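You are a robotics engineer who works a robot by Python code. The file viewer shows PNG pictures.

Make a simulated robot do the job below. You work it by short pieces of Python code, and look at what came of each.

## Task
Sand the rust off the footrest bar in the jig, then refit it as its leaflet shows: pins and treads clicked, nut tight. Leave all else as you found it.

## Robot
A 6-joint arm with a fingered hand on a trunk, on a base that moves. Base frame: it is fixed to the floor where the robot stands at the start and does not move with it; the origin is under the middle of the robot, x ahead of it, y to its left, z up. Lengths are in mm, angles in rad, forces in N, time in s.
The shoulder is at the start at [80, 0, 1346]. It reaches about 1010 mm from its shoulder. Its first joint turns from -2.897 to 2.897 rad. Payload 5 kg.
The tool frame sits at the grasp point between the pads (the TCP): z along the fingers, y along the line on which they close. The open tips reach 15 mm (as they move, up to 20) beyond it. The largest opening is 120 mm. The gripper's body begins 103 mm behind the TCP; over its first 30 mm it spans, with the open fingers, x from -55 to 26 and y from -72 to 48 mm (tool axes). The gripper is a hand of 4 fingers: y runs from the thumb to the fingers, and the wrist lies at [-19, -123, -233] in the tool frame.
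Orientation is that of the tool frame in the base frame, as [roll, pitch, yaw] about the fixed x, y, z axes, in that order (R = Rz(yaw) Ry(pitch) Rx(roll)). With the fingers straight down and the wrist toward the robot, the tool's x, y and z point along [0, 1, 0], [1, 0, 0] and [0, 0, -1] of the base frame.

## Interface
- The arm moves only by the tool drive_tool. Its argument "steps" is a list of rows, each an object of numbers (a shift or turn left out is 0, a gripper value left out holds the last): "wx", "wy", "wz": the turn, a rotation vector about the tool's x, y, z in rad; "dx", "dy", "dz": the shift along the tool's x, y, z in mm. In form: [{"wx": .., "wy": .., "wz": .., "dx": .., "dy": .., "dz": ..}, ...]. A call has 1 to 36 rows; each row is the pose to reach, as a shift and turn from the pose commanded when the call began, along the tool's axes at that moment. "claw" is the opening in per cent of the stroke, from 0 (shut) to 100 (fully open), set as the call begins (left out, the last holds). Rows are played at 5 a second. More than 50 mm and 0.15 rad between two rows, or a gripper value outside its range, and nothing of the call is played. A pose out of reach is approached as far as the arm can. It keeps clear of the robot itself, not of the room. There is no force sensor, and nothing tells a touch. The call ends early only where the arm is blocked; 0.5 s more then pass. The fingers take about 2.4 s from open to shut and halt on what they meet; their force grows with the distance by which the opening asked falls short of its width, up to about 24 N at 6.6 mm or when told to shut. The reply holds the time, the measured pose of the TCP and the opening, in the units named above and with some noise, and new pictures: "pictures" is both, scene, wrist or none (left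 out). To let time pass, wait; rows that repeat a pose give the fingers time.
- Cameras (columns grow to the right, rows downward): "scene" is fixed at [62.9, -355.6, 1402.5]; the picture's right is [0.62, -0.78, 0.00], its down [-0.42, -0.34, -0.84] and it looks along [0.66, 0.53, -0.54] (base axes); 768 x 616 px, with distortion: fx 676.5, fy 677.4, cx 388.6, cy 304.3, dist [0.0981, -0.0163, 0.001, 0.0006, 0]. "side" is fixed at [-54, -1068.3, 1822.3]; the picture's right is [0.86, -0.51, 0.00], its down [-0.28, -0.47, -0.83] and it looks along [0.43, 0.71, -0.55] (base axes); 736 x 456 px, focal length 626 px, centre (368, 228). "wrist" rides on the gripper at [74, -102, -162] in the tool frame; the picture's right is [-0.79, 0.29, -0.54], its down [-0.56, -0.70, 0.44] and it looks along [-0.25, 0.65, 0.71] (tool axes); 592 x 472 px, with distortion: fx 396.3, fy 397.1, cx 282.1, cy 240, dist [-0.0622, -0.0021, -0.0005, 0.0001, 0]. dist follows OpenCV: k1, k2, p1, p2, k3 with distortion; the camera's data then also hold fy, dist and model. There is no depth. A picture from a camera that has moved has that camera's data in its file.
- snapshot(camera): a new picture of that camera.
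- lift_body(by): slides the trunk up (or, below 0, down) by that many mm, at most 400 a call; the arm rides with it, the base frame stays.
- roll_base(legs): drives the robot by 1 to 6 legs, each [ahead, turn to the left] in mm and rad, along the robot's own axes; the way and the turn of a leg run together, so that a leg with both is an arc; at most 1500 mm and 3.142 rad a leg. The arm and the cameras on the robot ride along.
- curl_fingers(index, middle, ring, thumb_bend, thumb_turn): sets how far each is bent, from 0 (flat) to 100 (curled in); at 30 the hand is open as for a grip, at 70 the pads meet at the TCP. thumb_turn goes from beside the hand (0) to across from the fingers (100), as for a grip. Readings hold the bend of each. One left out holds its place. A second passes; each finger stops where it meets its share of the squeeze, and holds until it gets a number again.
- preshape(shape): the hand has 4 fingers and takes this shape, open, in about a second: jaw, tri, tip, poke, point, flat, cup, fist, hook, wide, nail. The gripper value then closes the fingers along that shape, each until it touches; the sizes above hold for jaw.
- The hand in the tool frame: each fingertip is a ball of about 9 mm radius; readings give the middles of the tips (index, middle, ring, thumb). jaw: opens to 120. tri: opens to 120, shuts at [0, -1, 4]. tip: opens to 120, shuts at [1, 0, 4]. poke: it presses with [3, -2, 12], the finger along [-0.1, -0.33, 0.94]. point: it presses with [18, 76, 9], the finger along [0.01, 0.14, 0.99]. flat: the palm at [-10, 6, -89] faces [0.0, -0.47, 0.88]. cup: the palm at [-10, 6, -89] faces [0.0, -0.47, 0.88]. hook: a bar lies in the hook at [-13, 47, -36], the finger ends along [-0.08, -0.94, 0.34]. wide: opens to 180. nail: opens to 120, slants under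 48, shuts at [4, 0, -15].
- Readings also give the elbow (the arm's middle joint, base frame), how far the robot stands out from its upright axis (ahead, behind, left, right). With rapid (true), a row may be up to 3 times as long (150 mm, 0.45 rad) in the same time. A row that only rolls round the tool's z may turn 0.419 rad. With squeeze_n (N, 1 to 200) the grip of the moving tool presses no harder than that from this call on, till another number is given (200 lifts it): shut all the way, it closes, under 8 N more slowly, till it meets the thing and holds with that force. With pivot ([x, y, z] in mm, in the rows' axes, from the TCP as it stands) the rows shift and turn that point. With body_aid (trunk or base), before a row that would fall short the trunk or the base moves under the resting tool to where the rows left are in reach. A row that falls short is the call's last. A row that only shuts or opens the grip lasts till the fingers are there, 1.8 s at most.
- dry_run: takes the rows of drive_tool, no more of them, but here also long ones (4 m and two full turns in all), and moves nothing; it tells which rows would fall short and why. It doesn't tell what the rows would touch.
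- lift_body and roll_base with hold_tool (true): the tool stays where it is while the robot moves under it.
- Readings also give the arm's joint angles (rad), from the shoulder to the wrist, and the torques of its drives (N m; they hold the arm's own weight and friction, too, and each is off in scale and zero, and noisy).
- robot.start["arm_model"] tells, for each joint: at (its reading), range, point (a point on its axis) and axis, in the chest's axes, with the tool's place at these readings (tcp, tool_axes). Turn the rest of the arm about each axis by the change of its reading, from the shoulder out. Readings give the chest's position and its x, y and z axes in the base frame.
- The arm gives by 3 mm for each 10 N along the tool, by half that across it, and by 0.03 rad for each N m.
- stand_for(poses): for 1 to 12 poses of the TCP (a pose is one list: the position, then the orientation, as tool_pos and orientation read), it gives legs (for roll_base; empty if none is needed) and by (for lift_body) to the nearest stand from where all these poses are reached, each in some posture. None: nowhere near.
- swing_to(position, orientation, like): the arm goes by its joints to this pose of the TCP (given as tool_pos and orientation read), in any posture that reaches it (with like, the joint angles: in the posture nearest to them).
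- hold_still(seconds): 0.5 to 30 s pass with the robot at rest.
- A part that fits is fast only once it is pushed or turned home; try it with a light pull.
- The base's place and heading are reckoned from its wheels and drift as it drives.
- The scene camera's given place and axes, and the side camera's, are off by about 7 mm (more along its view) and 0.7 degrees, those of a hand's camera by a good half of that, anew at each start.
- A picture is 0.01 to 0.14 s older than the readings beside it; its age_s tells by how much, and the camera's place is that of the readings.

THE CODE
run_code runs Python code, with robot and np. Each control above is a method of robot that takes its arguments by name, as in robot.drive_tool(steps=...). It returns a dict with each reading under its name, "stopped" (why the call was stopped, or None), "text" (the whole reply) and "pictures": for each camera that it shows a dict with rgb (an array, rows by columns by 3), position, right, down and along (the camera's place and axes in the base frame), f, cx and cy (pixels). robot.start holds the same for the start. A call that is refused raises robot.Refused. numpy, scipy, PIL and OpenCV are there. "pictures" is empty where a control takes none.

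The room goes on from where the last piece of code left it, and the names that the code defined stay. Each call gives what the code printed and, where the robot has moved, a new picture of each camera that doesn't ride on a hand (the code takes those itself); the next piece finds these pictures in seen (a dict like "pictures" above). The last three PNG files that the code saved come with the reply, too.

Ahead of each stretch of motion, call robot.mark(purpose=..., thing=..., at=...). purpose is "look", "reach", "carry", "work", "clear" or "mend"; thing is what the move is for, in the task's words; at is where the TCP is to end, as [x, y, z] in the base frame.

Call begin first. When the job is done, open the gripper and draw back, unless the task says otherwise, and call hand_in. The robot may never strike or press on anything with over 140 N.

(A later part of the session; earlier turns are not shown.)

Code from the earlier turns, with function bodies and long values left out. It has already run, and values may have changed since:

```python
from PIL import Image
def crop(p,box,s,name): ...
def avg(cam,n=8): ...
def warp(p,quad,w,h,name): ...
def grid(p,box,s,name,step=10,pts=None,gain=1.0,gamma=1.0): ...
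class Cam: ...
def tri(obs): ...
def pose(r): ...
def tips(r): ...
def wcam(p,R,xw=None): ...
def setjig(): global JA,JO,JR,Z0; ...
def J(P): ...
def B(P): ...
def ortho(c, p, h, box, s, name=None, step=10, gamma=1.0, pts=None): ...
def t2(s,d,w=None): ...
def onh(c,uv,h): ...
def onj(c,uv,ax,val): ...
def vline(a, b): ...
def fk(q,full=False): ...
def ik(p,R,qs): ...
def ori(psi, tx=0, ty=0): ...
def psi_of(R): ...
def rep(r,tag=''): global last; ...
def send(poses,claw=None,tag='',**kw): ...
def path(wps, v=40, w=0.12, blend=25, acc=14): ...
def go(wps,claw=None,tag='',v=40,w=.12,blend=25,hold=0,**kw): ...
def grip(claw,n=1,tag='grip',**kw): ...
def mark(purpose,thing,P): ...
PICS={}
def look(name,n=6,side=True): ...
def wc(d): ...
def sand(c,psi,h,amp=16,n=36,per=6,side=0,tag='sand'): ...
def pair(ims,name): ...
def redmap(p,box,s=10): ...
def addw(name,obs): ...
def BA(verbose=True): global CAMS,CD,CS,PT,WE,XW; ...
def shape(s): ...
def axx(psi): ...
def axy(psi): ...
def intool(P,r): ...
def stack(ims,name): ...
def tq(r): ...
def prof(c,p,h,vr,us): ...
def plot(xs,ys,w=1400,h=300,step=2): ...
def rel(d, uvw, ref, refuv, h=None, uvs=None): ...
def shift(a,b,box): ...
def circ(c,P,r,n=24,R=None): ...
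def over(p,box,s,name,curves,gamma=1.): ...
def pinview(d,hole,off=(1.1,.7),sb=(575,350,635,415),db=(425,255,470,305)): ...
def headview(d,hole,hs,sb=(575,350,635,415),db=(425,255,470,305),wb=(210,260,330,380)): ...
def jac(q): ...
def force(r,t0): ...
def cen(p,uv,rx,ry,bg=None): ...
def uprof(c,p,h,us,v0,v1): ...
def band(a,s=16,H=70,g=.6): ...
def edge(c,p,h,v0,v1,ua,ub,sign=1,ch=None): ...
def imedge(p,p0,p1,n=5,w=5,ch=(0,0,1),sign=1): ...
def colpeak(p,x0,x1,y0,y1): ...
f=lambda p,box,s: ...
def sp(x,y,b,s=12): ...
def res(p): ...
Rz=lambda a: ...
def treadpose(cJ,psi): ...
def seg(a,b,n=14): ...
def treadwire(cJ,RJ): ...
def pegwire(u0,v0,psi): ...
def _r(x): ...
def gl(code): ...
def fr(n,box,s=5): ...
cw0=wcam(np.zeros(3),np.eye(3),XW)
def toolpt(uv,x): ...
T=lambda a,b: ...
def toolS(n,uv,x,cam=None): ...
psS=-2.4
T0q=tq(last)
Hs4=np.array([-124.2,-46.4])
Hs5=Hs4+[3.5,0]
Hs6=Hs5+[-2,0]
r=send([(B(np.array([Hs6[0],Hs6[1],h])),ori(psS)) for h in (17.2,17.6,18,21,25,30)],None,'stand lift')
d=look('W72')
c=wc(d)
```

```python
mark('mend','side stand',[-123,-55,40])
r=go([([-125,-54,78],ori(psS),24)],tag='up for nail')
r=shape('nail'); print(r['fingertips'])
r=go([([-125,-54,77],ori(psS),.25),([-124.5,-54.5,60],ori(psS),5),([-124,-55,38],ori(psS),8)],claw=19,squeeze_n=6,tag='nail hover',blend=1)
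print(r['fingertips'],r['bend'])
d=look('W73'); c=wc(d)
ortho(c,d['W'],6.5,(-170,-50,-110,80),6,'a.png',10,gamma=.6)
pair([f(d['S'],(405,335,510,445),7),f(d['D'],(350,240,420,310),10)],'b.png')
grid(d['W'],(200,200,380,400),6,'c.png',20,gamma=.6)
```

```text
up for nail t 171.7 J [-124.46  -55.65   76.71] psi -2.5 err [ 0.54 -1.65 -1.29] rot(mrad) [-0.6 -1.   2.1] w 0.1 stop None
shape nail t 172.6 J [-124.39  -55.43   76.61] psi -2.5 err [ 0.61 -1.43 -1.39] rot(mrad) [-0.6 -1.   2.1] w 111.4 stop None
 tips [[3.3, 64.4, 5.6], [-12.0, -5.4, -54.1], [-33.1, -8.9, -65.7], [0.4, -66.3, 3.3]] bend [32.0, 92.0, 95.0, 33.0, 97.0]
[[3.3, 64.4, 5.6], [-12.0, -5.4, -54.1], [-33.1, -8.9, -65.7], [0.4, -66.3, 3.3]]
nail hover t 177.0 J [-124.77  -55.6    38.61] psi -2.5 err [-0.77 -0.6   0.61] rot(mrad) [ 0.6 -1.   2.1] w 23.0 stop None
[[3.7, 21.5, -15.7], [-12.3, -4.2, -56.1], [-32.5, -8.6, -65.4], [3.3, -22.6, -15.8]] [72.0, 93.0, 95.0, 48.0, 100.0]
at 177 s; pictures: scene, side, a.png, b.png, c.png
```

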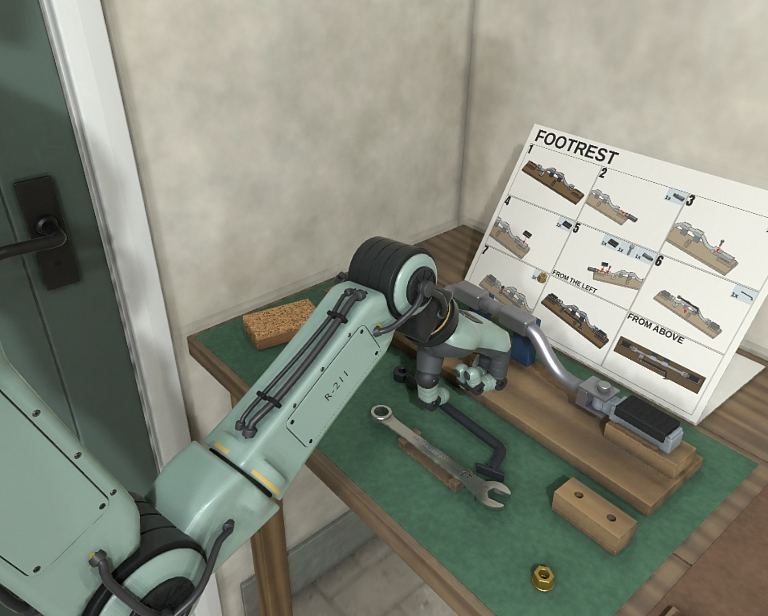

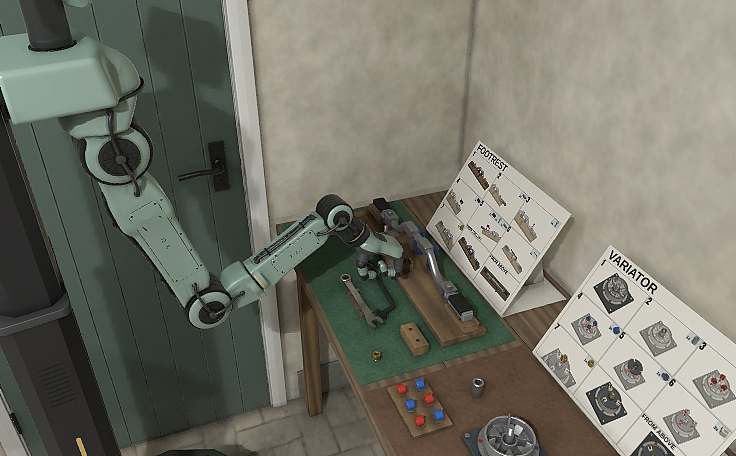

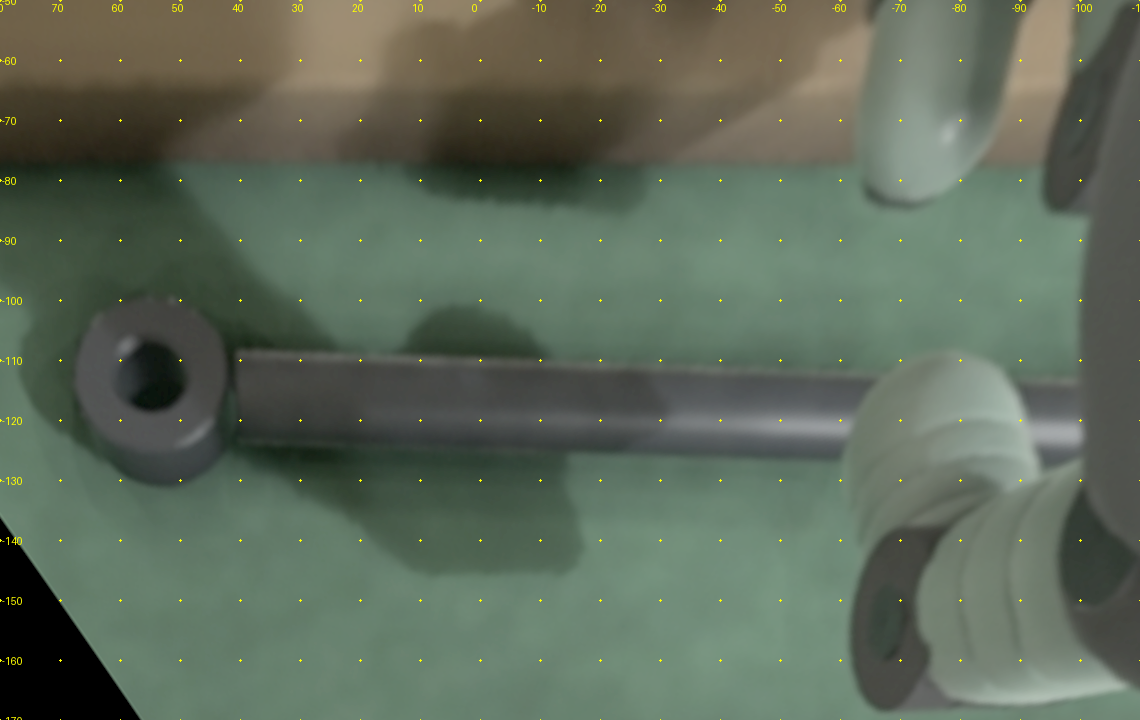

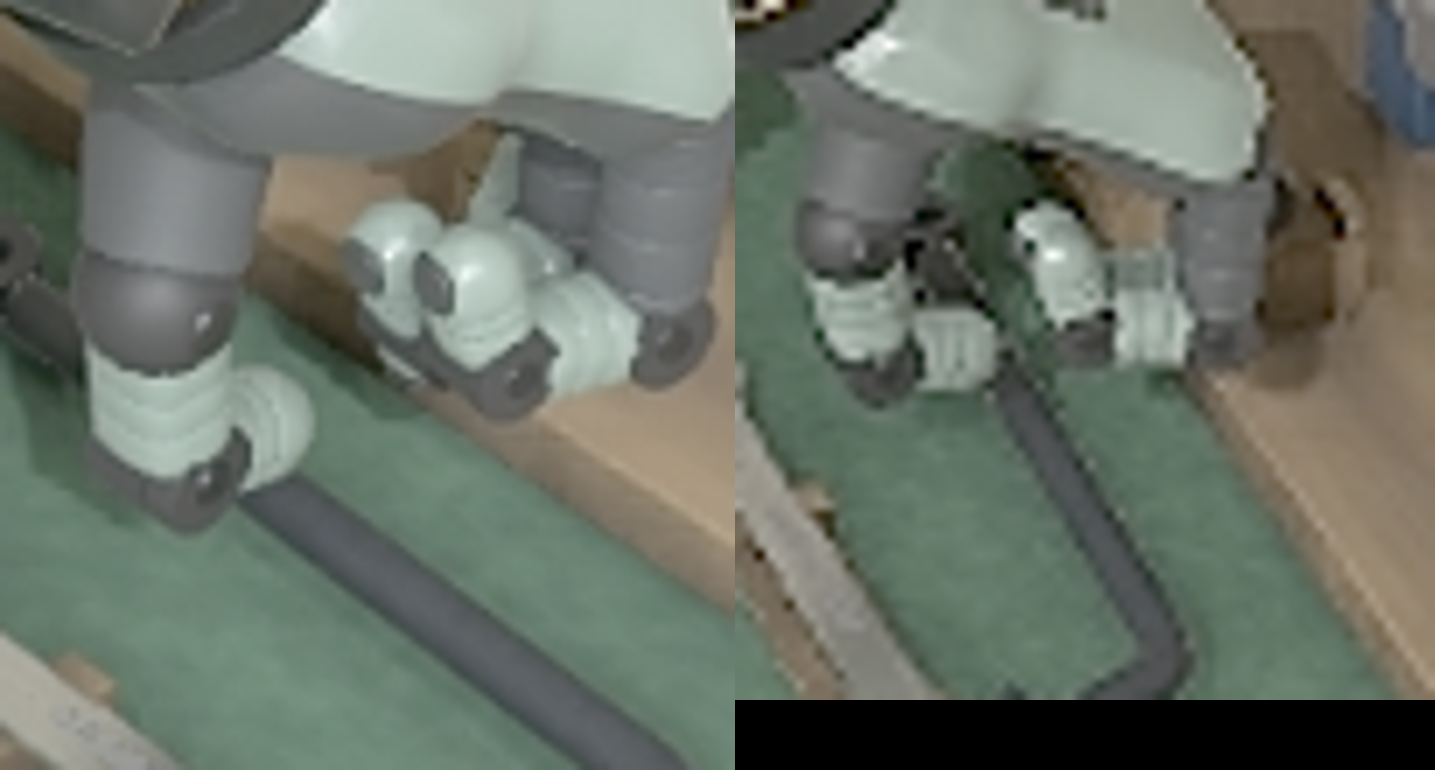

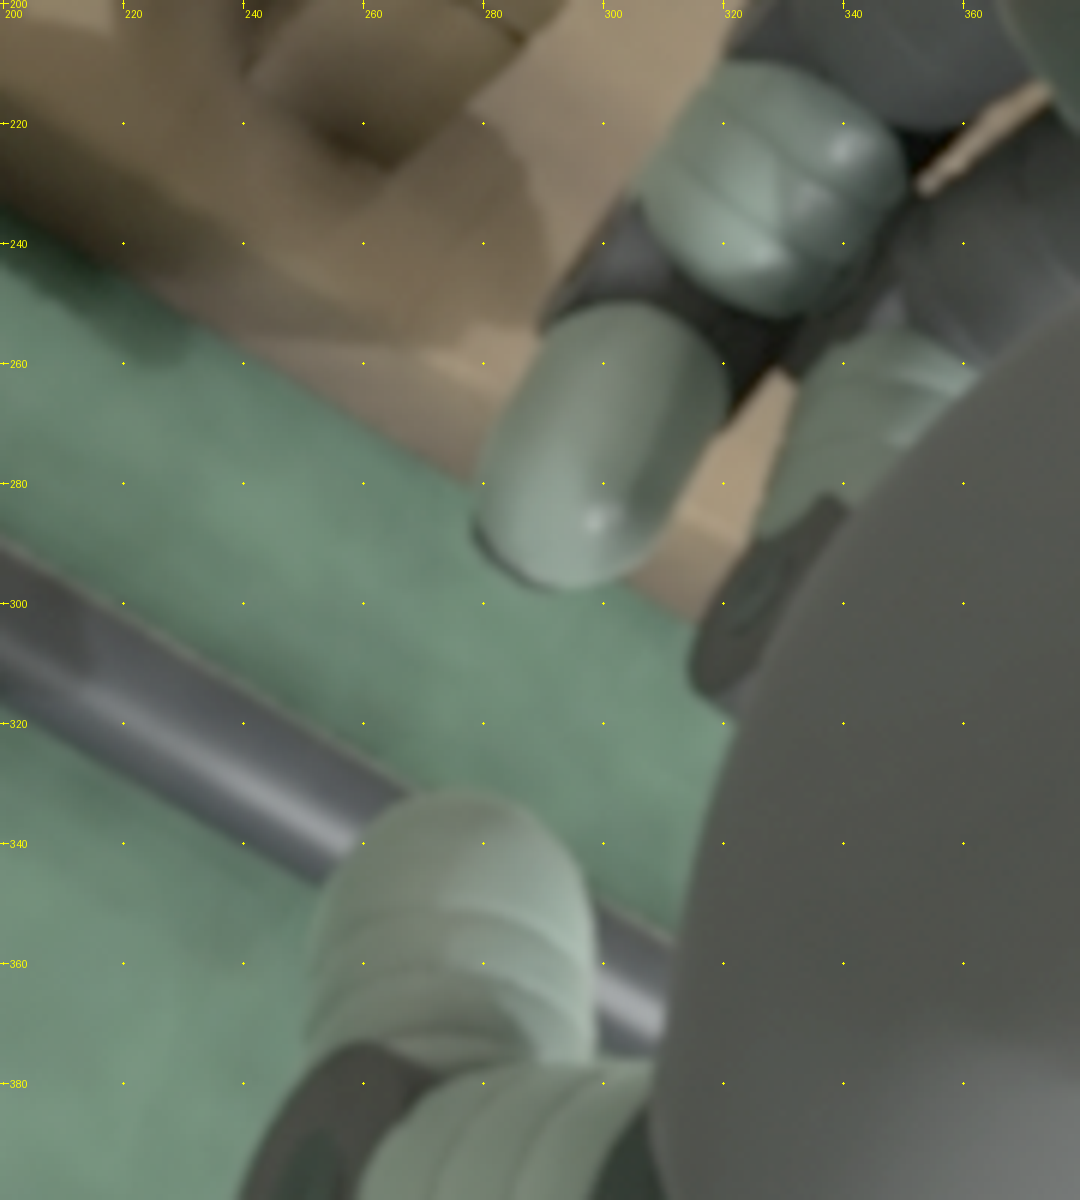

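```python
for x in (12.5,13.7,15): print(x,toolpt((299,241),x),toolpt((290,255),x))
print('tip',cw0.proj(np.array([3.7,21.5,-15.7])),cw0.proj(np.array([3.3,-22.6,-15.8])))
print('nail corners',toolpt((278.5,288.5),9.5),toolpt((289,297.5),0))
print('ring PIP',[toolS('W73',(405+670/7-.5,335+345/7-.5),x) for x in (-42,-44)],'ring DIP',toolS('W73',(405+520/7-.5,335+375/7-.5),-43))
print('thumb IP',toolS('W73',(405+210/7-.5,335+482/7-.5),-7))
p,R=pose(PICS['W73']['r'])
def ring_(y,z,x,r): 
    a=np.linspace(0,2*np.pi,20); return p+np.stack([np.full(20,x),y+r*np.cos(a),z+r*np.sin(a)],1)@R.T
c=wc(PICS['W73'])
over(PICS['W73']['W'],(260,200,360,310),10,'a.png',[c.proj(ring_(21.5,-15.7,3.7,9.5)),c.proj(ring_(39,-20,13.7,9.5)),c.proj(ring_(39,-20,-6.3,9.5))],gamma=.5)
```

```text
12.5 [ 37.9 -20. ] [ 30.8 -14.8]
13.7 [ 35.2 -22.9] [ 28.2 -17.8]
15 [ 32.2 -26. ] [ 25.4 -21. ]
tip [299.68 276.82] [275.63 353.41]
nail corners [13.5 -8.3] [16.  -3.1]
ring PIP [array([ 33.8, -32.6]), array([ 31.3, -35.1])] ring DIP [ -6.5 -46.9]
thumb IP [-43.6 -18.3]
at 177 s; pictures: a.png
```

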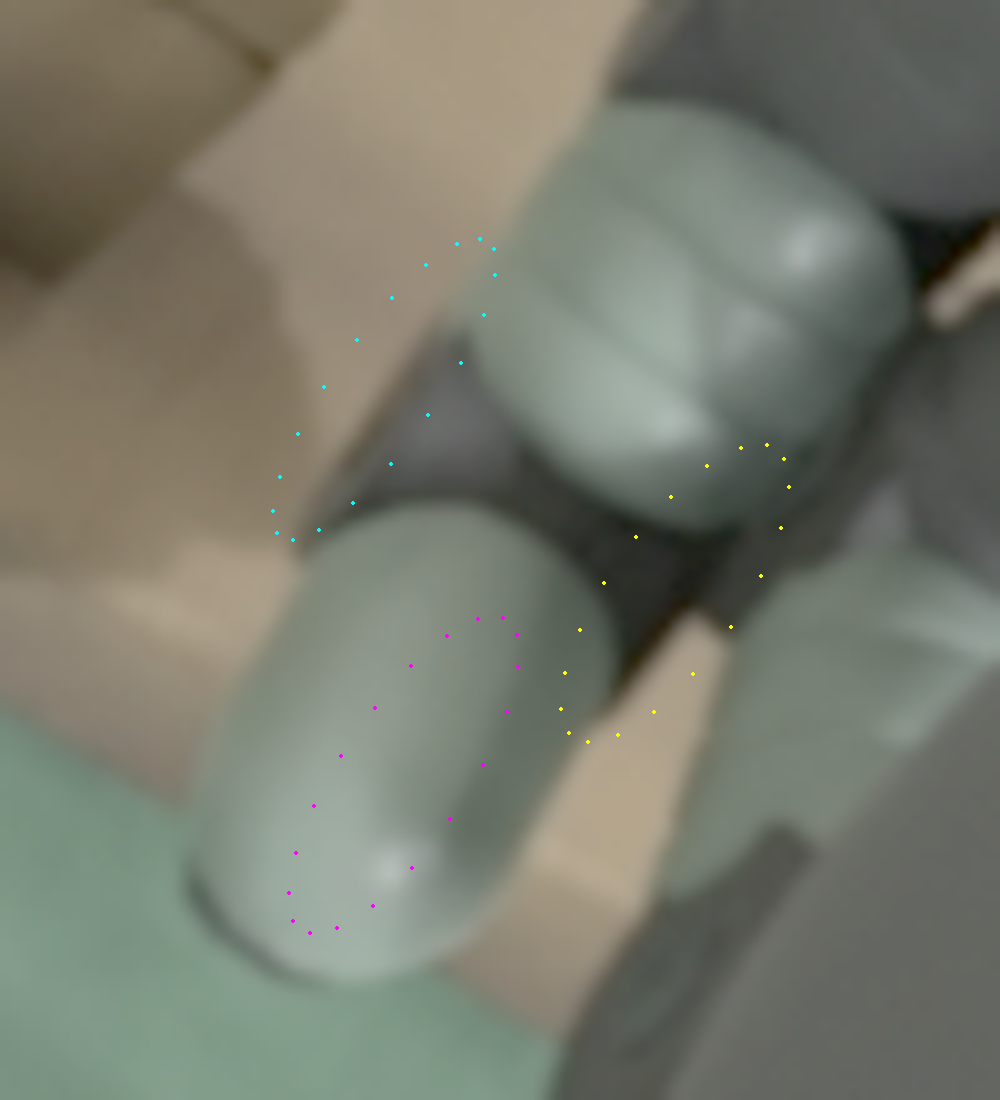

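```python
mark('reach','side stand',[-124.6,-55,-4])
T0q=tq(last)
r=go([([-124.6,-55,14],ori(psS),12),([-124.6,-55,-5],ori(psS),5)],tag='nail down',blend=1)
print(force(r,T0q),r['fingertips'])
d=look('W74'); c=wc(d)
ortho(c,d['W'],6.5,(-170,-50,-110,80),6,'a.png',10,gamma=.6)
pair([f(d['S'],(405,355,510,455),7),f(d['D'],(350,255,420,315),10)],'b.png')
```

```text
nail down t 178.9 J [-124.77  -54.38   -1.39] psi -2.4 err [-0.17  0.62  3.61] rot(mrad) [-10.6   1.    0.1] w 22.4 stop None
[ 0.8 -0.6 -6. ] [[3.5, 20.2, -15.0], [-12.3, -4.2, -56.1], [-32.5, -8.6, -65.4], [3.3, -22.6, -15.8]]
at 179 s; pictures: scene, side, a.png, b.png
```

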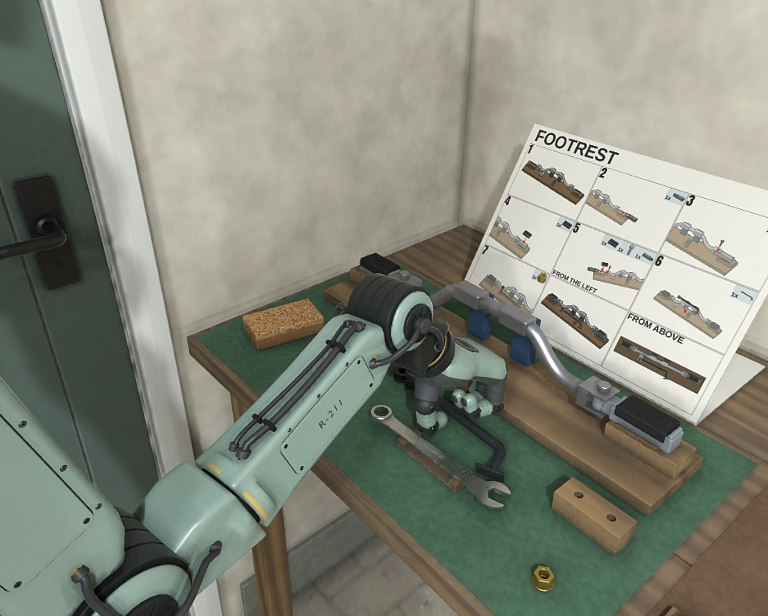

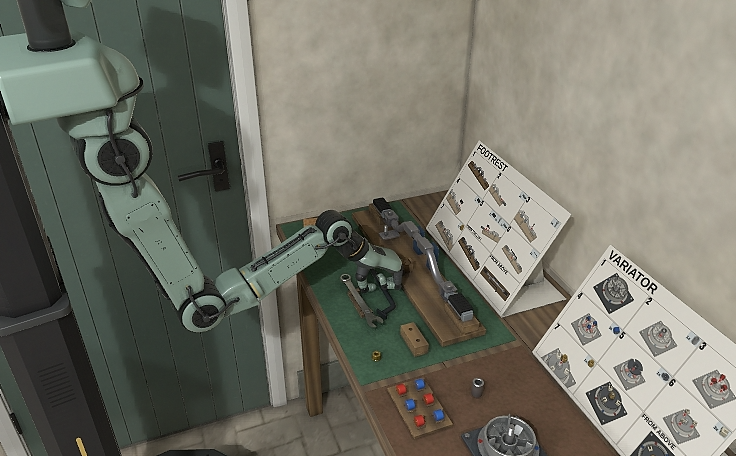

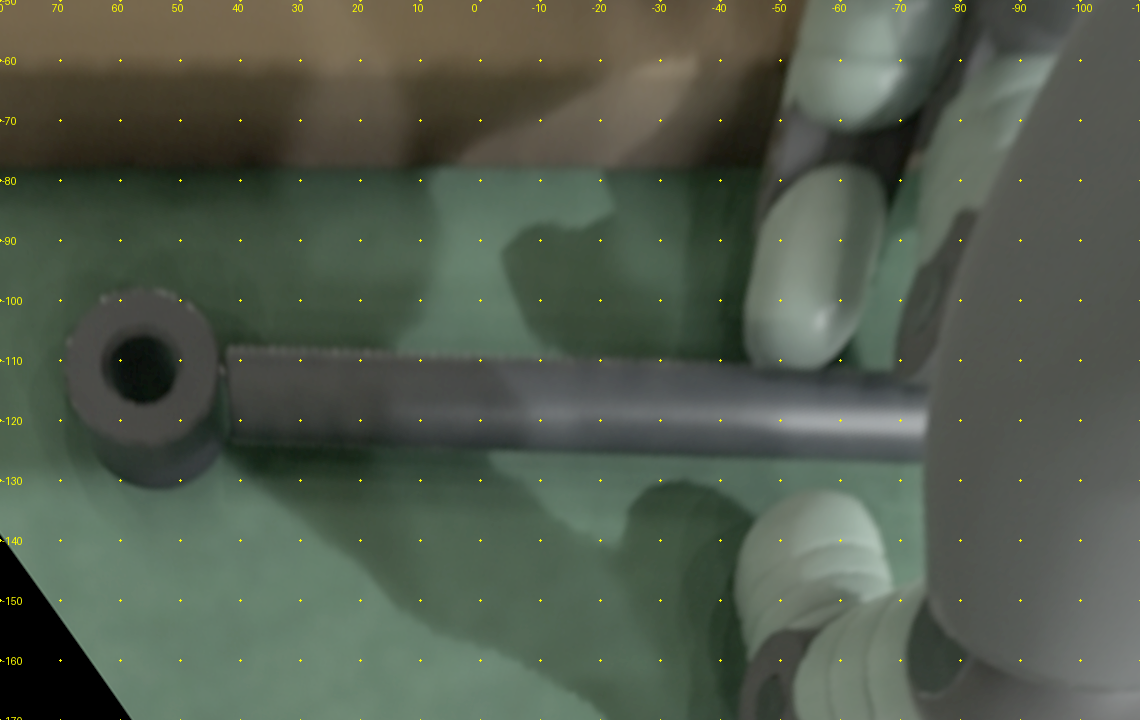

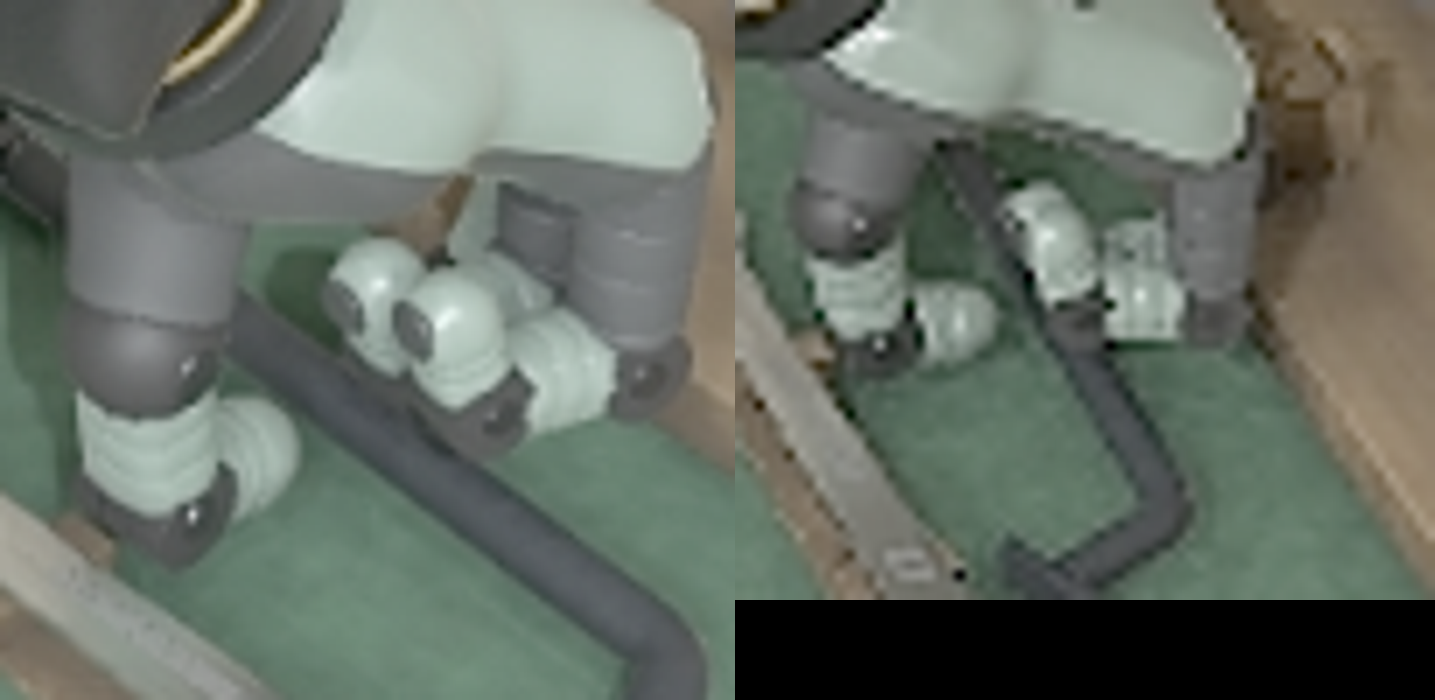

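```python
r=send([(B(np.array([-125.4,-55,-4.5])),ori(psS)),(B(np.array([-125.6,-55,-5])),ori(psS)),(B(np.array([-125.6,-55,-5.5])),ori(psS)),(B(np.array([-125.6,-55,-6])),ori(psS))],14,'nail settle',squeeze_n=12)
print(force(r,T0q),r['fingertips'])
d=look('W75'); c=wc(d)
ortho(c,d['W'],6.5,(-170,-50,-110,80),6,'a.png',10,gamma=.6)
pair([f(d['S'],(405,355,510,455),7),f(d['D'],(350,255,420,315),10)],'b.png')
```

```text
nail settle t 180.3 J [-126.81  -54.93   -2.79] psi -2.3 err [-1.21  0.07  3.21] rot(mrad) [-0.6  0.  -1.9] w 17.5 stop None
[ 2.7 -1.4 -6.7] [[4.1, 17.8, -15.5], [-10.9, -3.4, -55.5], [-32.5, -8.6, -65.4], [3.2, -19.0, -15.7]]
at 180 s; pictures: scene, side, a.png, b.png
```

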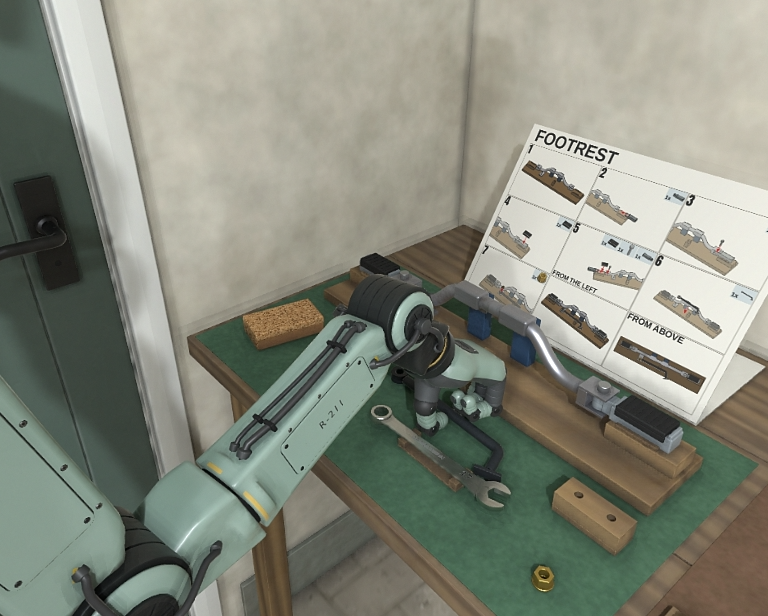

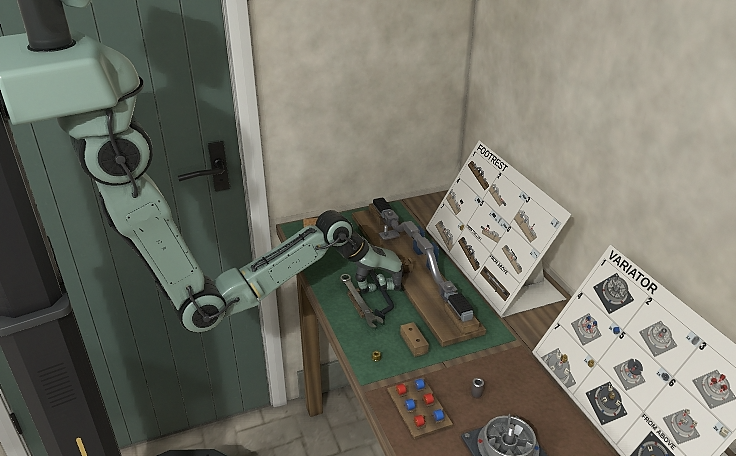

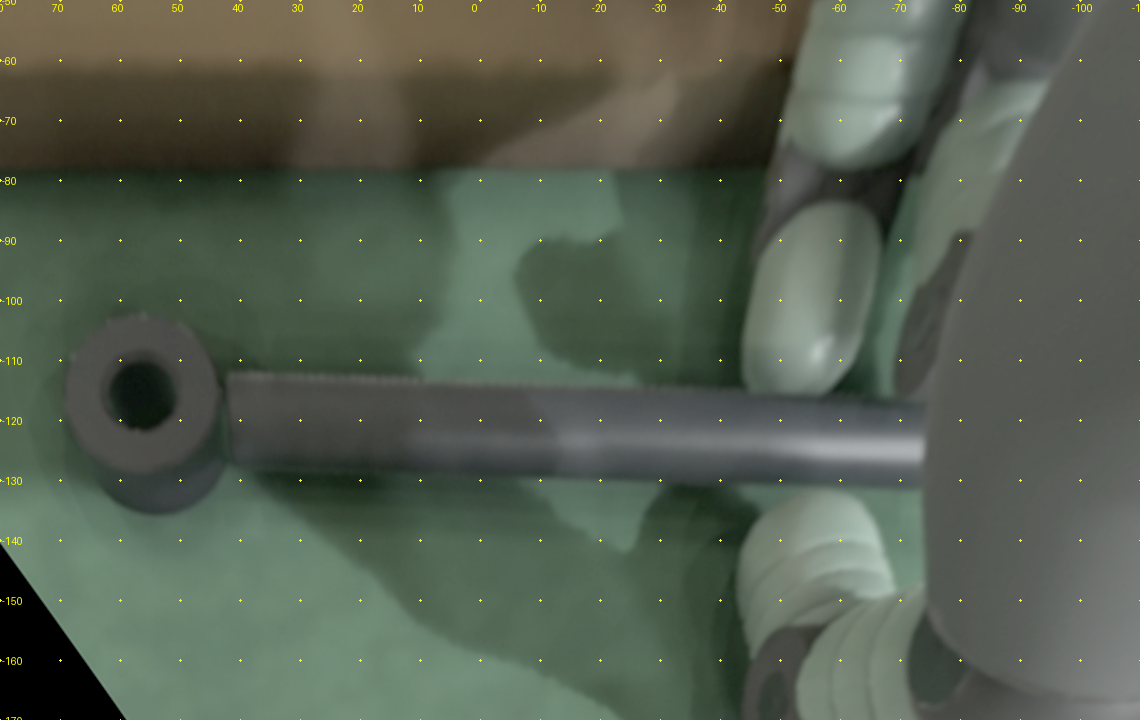

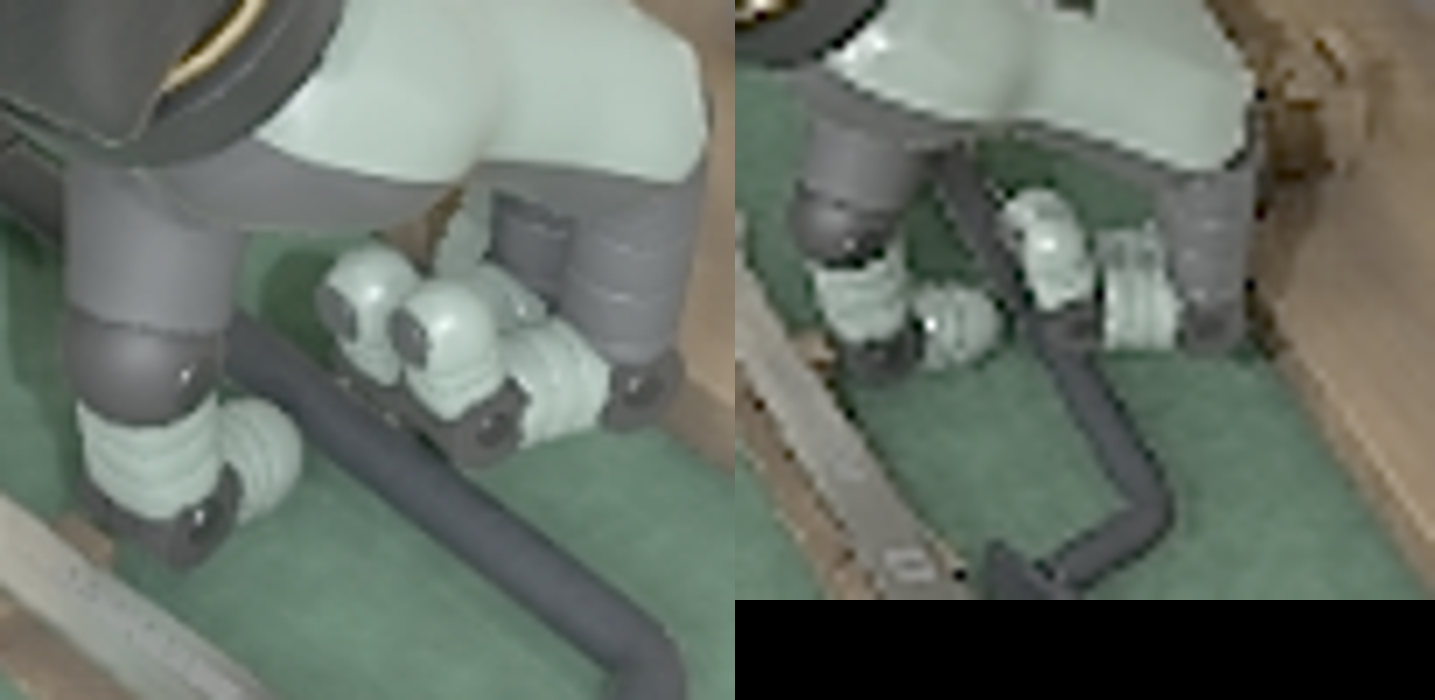

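```python
r=send([(B(np.array([-125.3,-55,-4.6])),ori(psS))]*4,0,'nail shut',squeeze_n=9)
print(force(r,T0q),r['fingertips'])
d=look('W76'); c=wc(d)
ortho(c,d['W'],6.5,(-170,-50,-110,80),6,'a.png',10,gamma=.6)
pair([f(d['S'],(405,355,510,455),7),f(d['D'],(350,255,420,315),10)],'b.png')
```

```text
nail shut t 181.6 J [-126.25  -56.46   -3.89] psi -2.7 err [-0.95 -1.46  0.71] rot(mrad) [0.6 0.  5.1] w 9.5 stop None
[-2.6 -0.  -2. ] [[5.6, 12.9, -14.8], [-11.1, -4.9, -60.6], [-33.3, -8.1, -70.8], [3.1, -13.9, -18.0]]
at 182 s; pictures: scene, side, a.png, b.png
```

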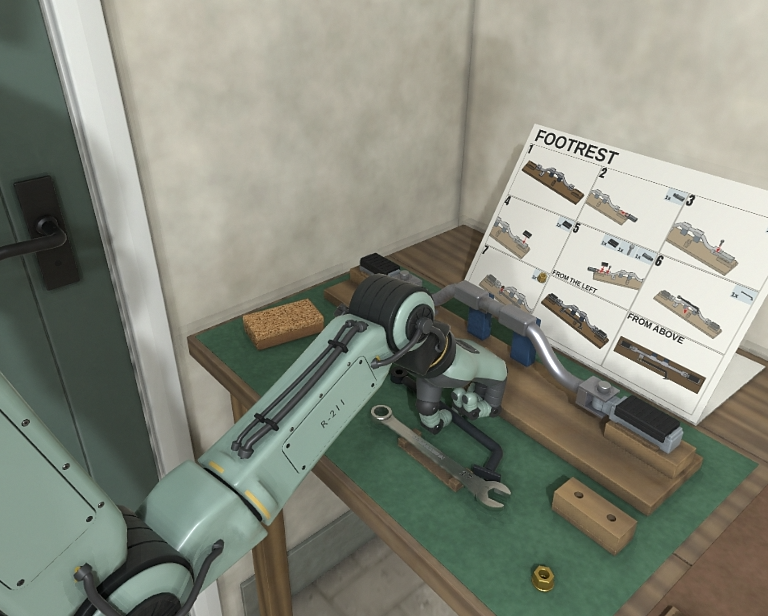

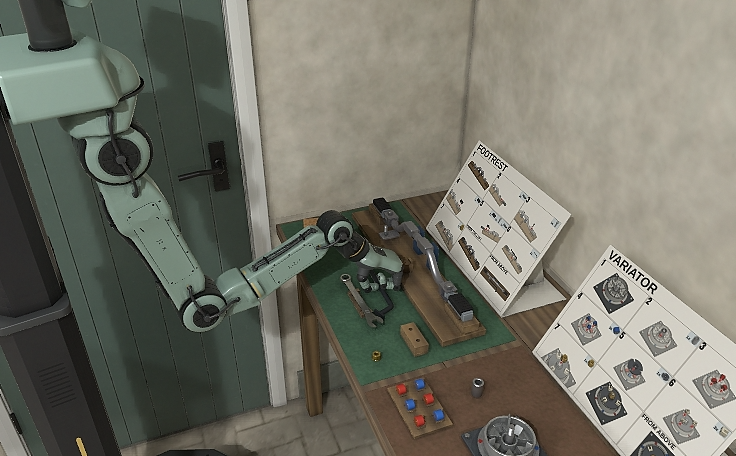

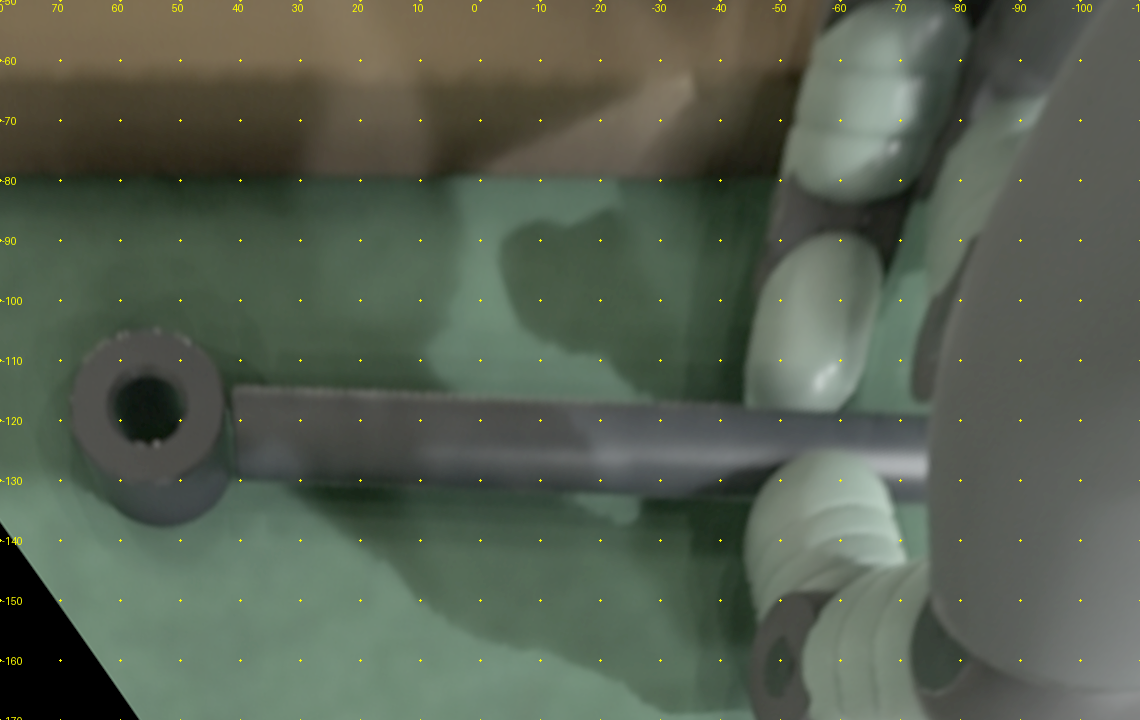

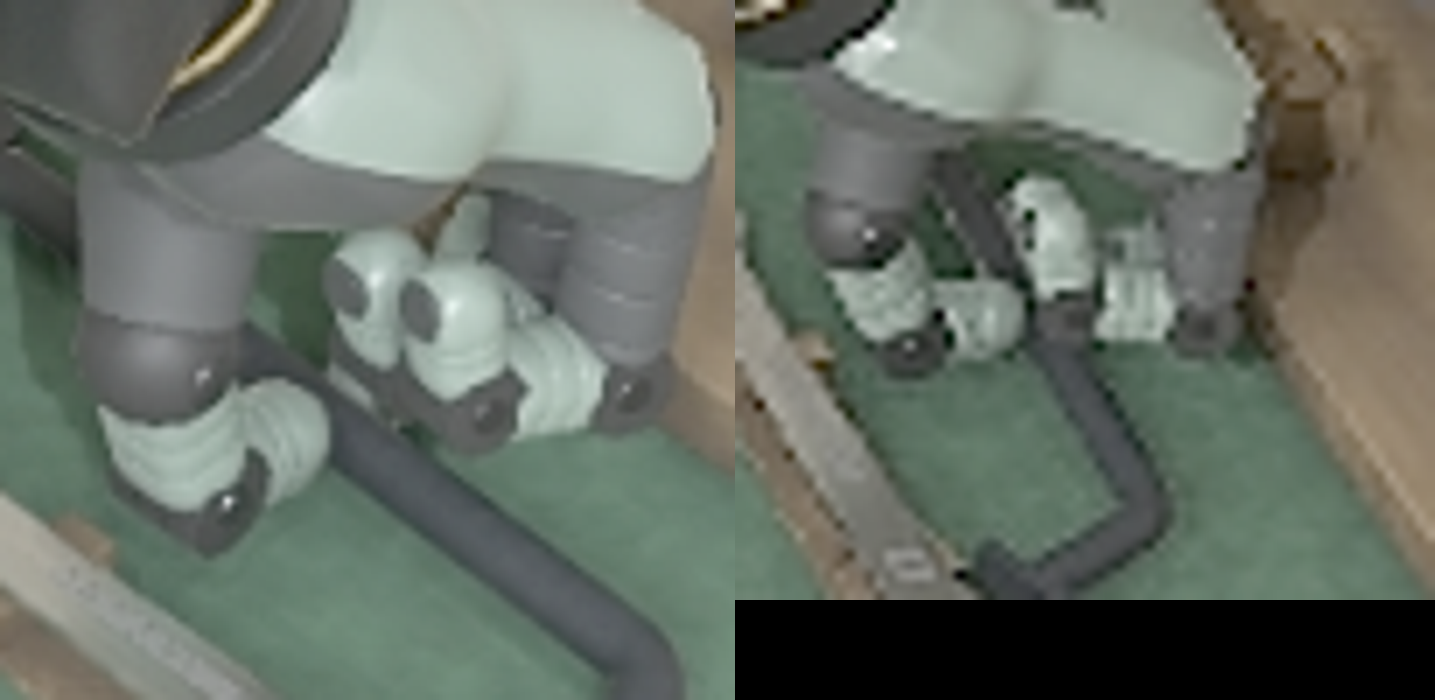

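```python
mark('carry','side stand',[-82,23,45])
r=send([(B(np.array([-125.3,-55,h])),ori(psS)) for h in (-2,4,12)],None,'nail lift')
print(force(r,T0q),r['fingertips'])
d=look('W77'); c=wc(d)
ortho(c,d['W'],22,(-170,-50,-110,80),6,'a.png',10,gamma=.6)
pair([f(d['S'],(385,340,520,490),5),f(d['D'],(350,245,420,320),10)],'b.png')
```

```text
nail lift t 182.6 J [-126.04  -55.3    12.11] psi -2.6 err [-0.74 -0.3   0.11] rot(mrad) [ 0.6 -2.   3.1] w 5.8 stop None
[ 0.3 -0.3  1.9] [[4.7, 11.4, -13.7], [-11.3, -1.9, -70.2], [-33.3, -4.9, -78.2], [2.6, -13.6, -16.2]]
at 183 s; pictures: scene, side, a.png, b.png
```

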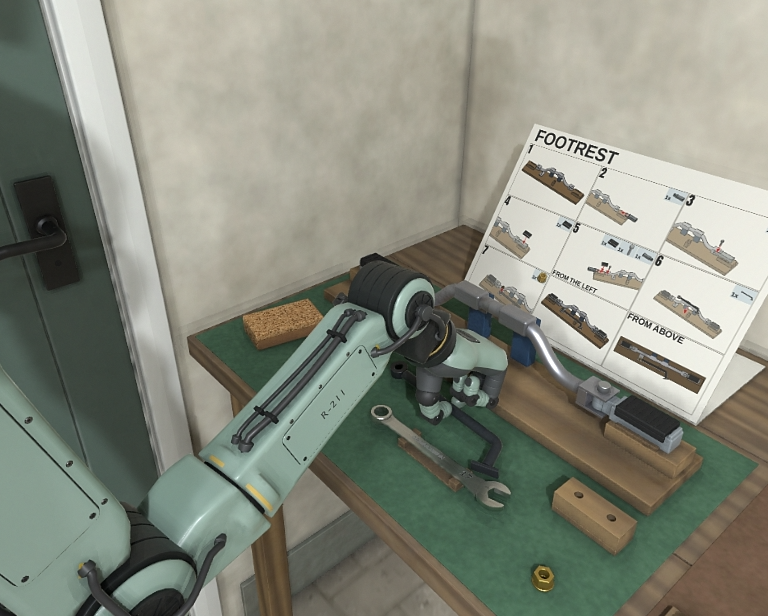

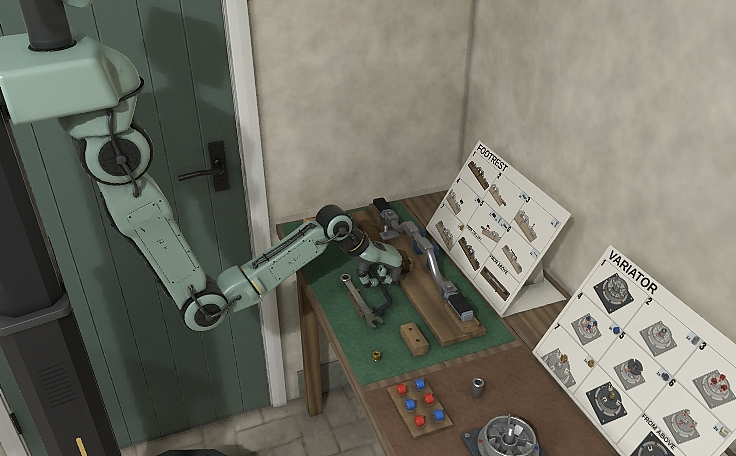

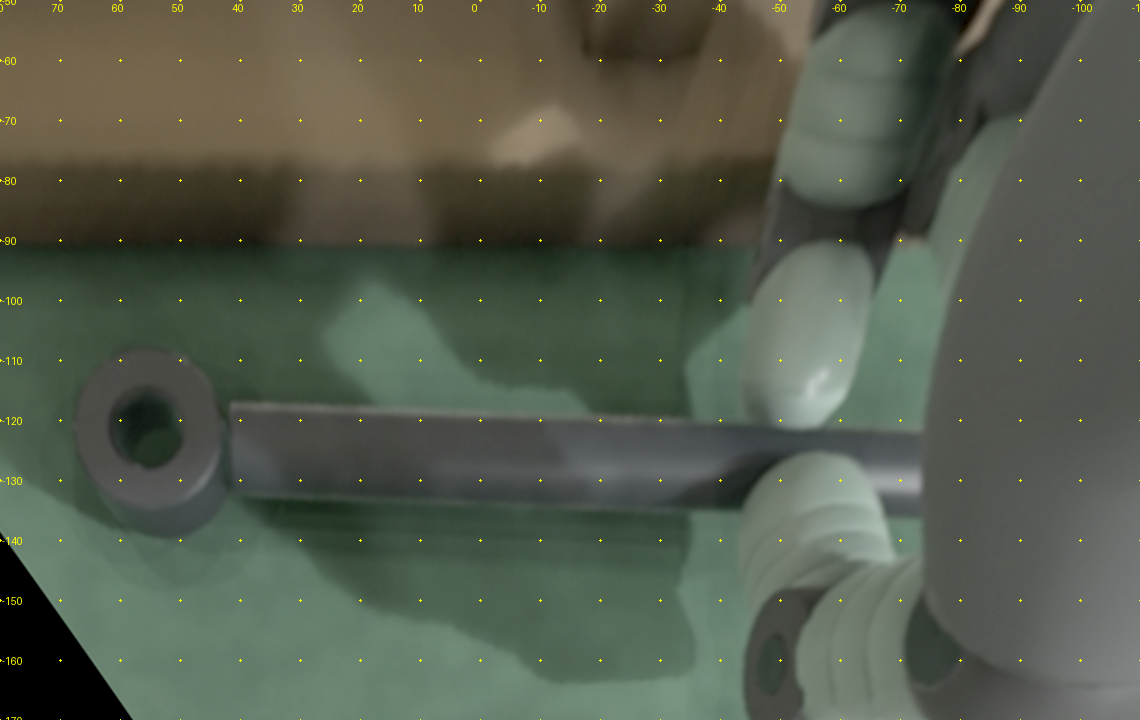

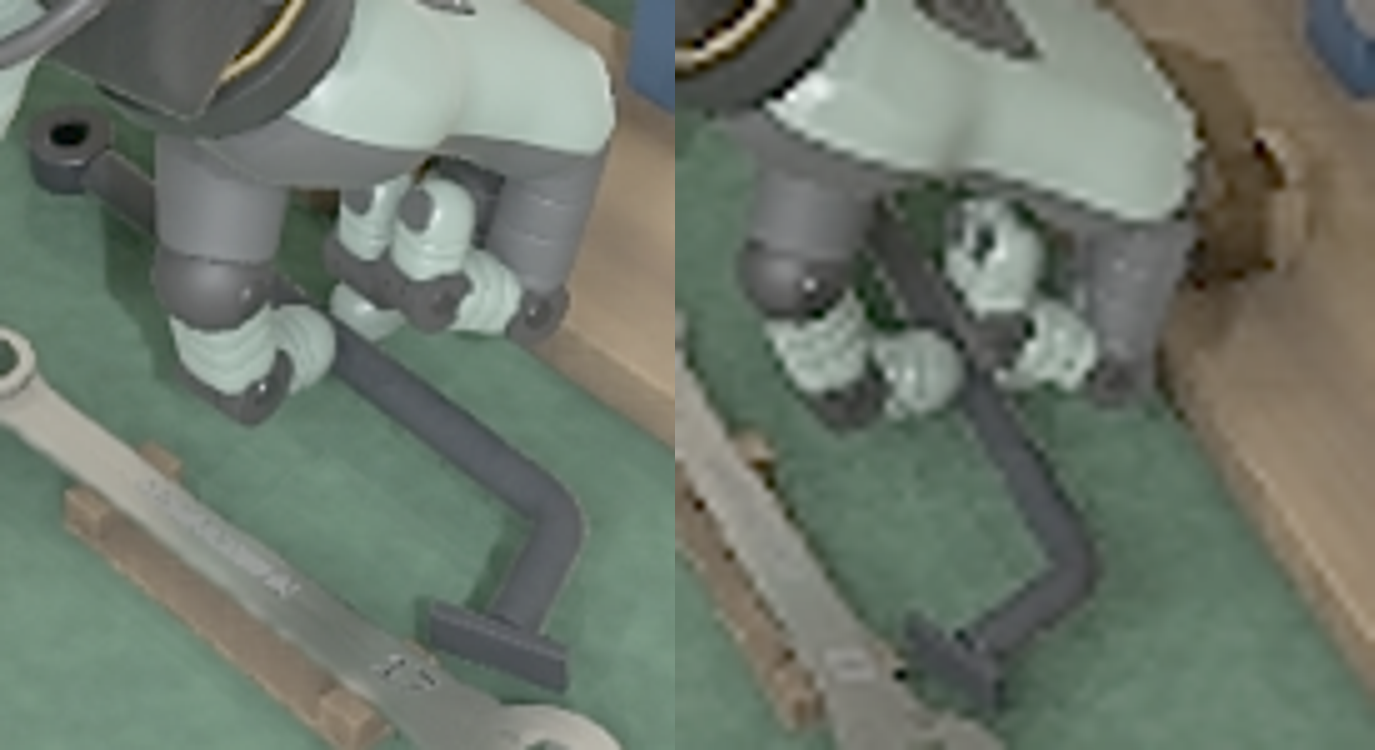

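```python
d=look('W78')
print(shift(PICS['W77']['W'],d['W'],(60,170,140,250)),shift(PICS['W77']['S'],d['S'],(465,455,505,482)))
grid(PICS['W76']['W'],(55,160,155,250),6,'t.png',10,gamma=.45); i1=Image.open('t.png').copy()
grid(d['W'],(55,160,155,250),6,'t.png',10,gamma=.45); i2=Image.open('t.png').copy()
pair([i1,i2],'a.png')
grid(PICS['W64']['S'],(470,430,520,485),12,'t.png',5,gamma=.6); i1=Image.open('t.png').copy()
grid(d['S'],(460,425,510,480),12,'t.png',5,gamma=.6); i2=Image.open('t.png').copy()
pair([i1,i2],'b.png')
grid(PICS['W64']['S'],(395,355,425,385),14,'t.png',5,gamma=.6); i1=Image.open('t.png').copy()
grid(d['S'],(385,353,415,383),14,'t.png',5,gamma=.6); i2=Image.open('t.png').copy()
grid(d['D'],(370,290,400,320),14,'t.png',5,gamma=.6); i3=Image.open('t.png').copy()
pair([i1,i2,i3],'c.png')
```

```text
(array([0., 0.]), 0.9930062294006348) (array([0., 0.]), 0.9909519553184509)
at 183 s; pictures: b.png, t.png, c.png
```

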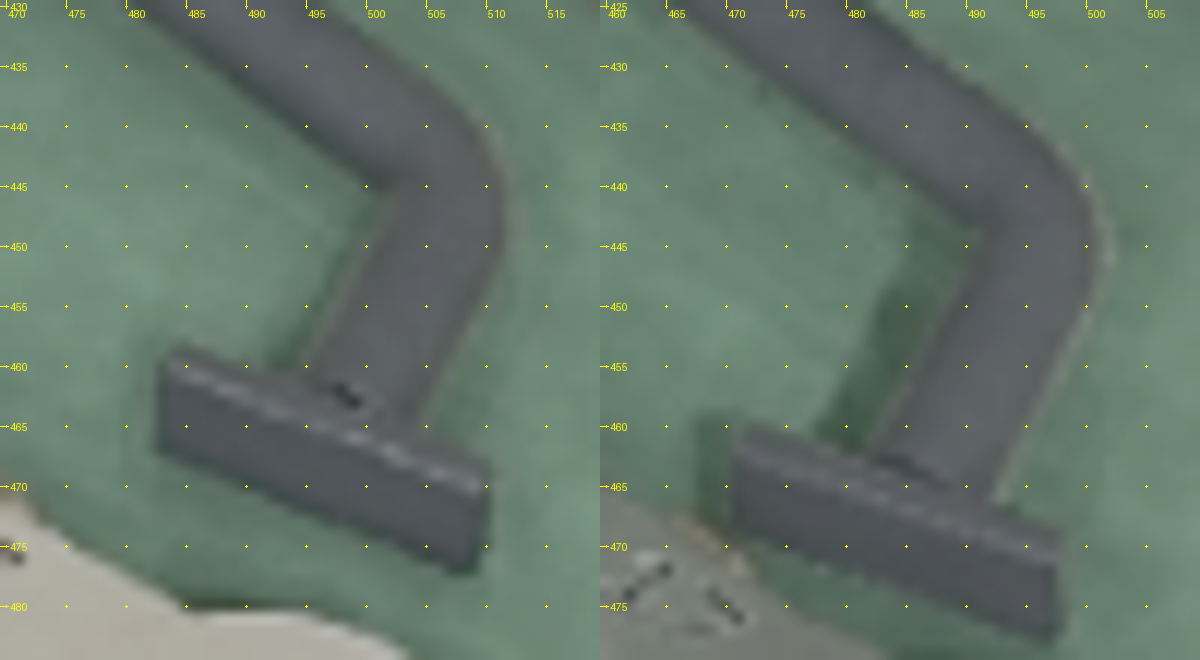

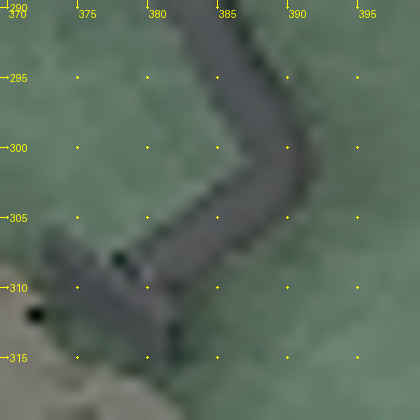

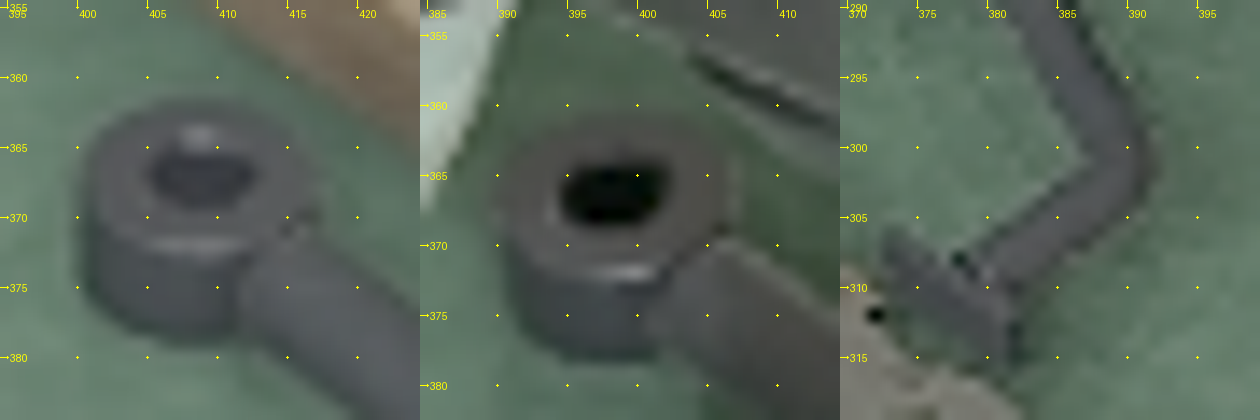

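```python
Est=np.array([-104.3,52.5,6.7]); Rst=Rz(-2.2)
toM=lambda Q:(np.array(Q)-Est)@Rst
Sobs=[((483,459.3),(470.7,460.7),12.8),((510.2,468.6),(497.9,470.1),12.8),((482.8,467),(470.8,468.5),.5),((509.2,477.3),(497.3,478.2),.5),((502.5,445),(491.5,443.5),6.7),((408.8,366.7),(398.3,366.1),13.2)]
MS=np.array([toM(onh(CS,a,h)) for a,b,h in Sobs]); print(MS)
def ringM(r,z,n=36): 
    a=np.linspace(0,2*np.pi,n,endpoint=False); return np.stack([r*np.cos(a),r*np.sin(a),np.full(n,z)],1)
def eyefit(pic,uv0,rad=18):
    # centre of the eye's top face from its dark hole
    return cen(pic,uv0,rad*.42,rad*.42)
d=PICS['W78']; c=wc(d)
grid(d['W'],(50,160,160,260),10,'a.png',10,gamma=.45)
grid(PICS['W76']['W'],(50,160,160,260),10,'b.png',10,gamma=.45)
```

```text
[[ -46.56 -189.38    6.1 ]
 [ -32.22 -219.53    6.1 ]
 [ -46.29 -190.15   -6.2 ]
 [ -33.62 -220.84   -6.2 ]
 [  -5.24 -183.67    0.  ]
 [   0.9     1.35    6.5 ]]
at 183 s; pictures: a.png, b.png
```

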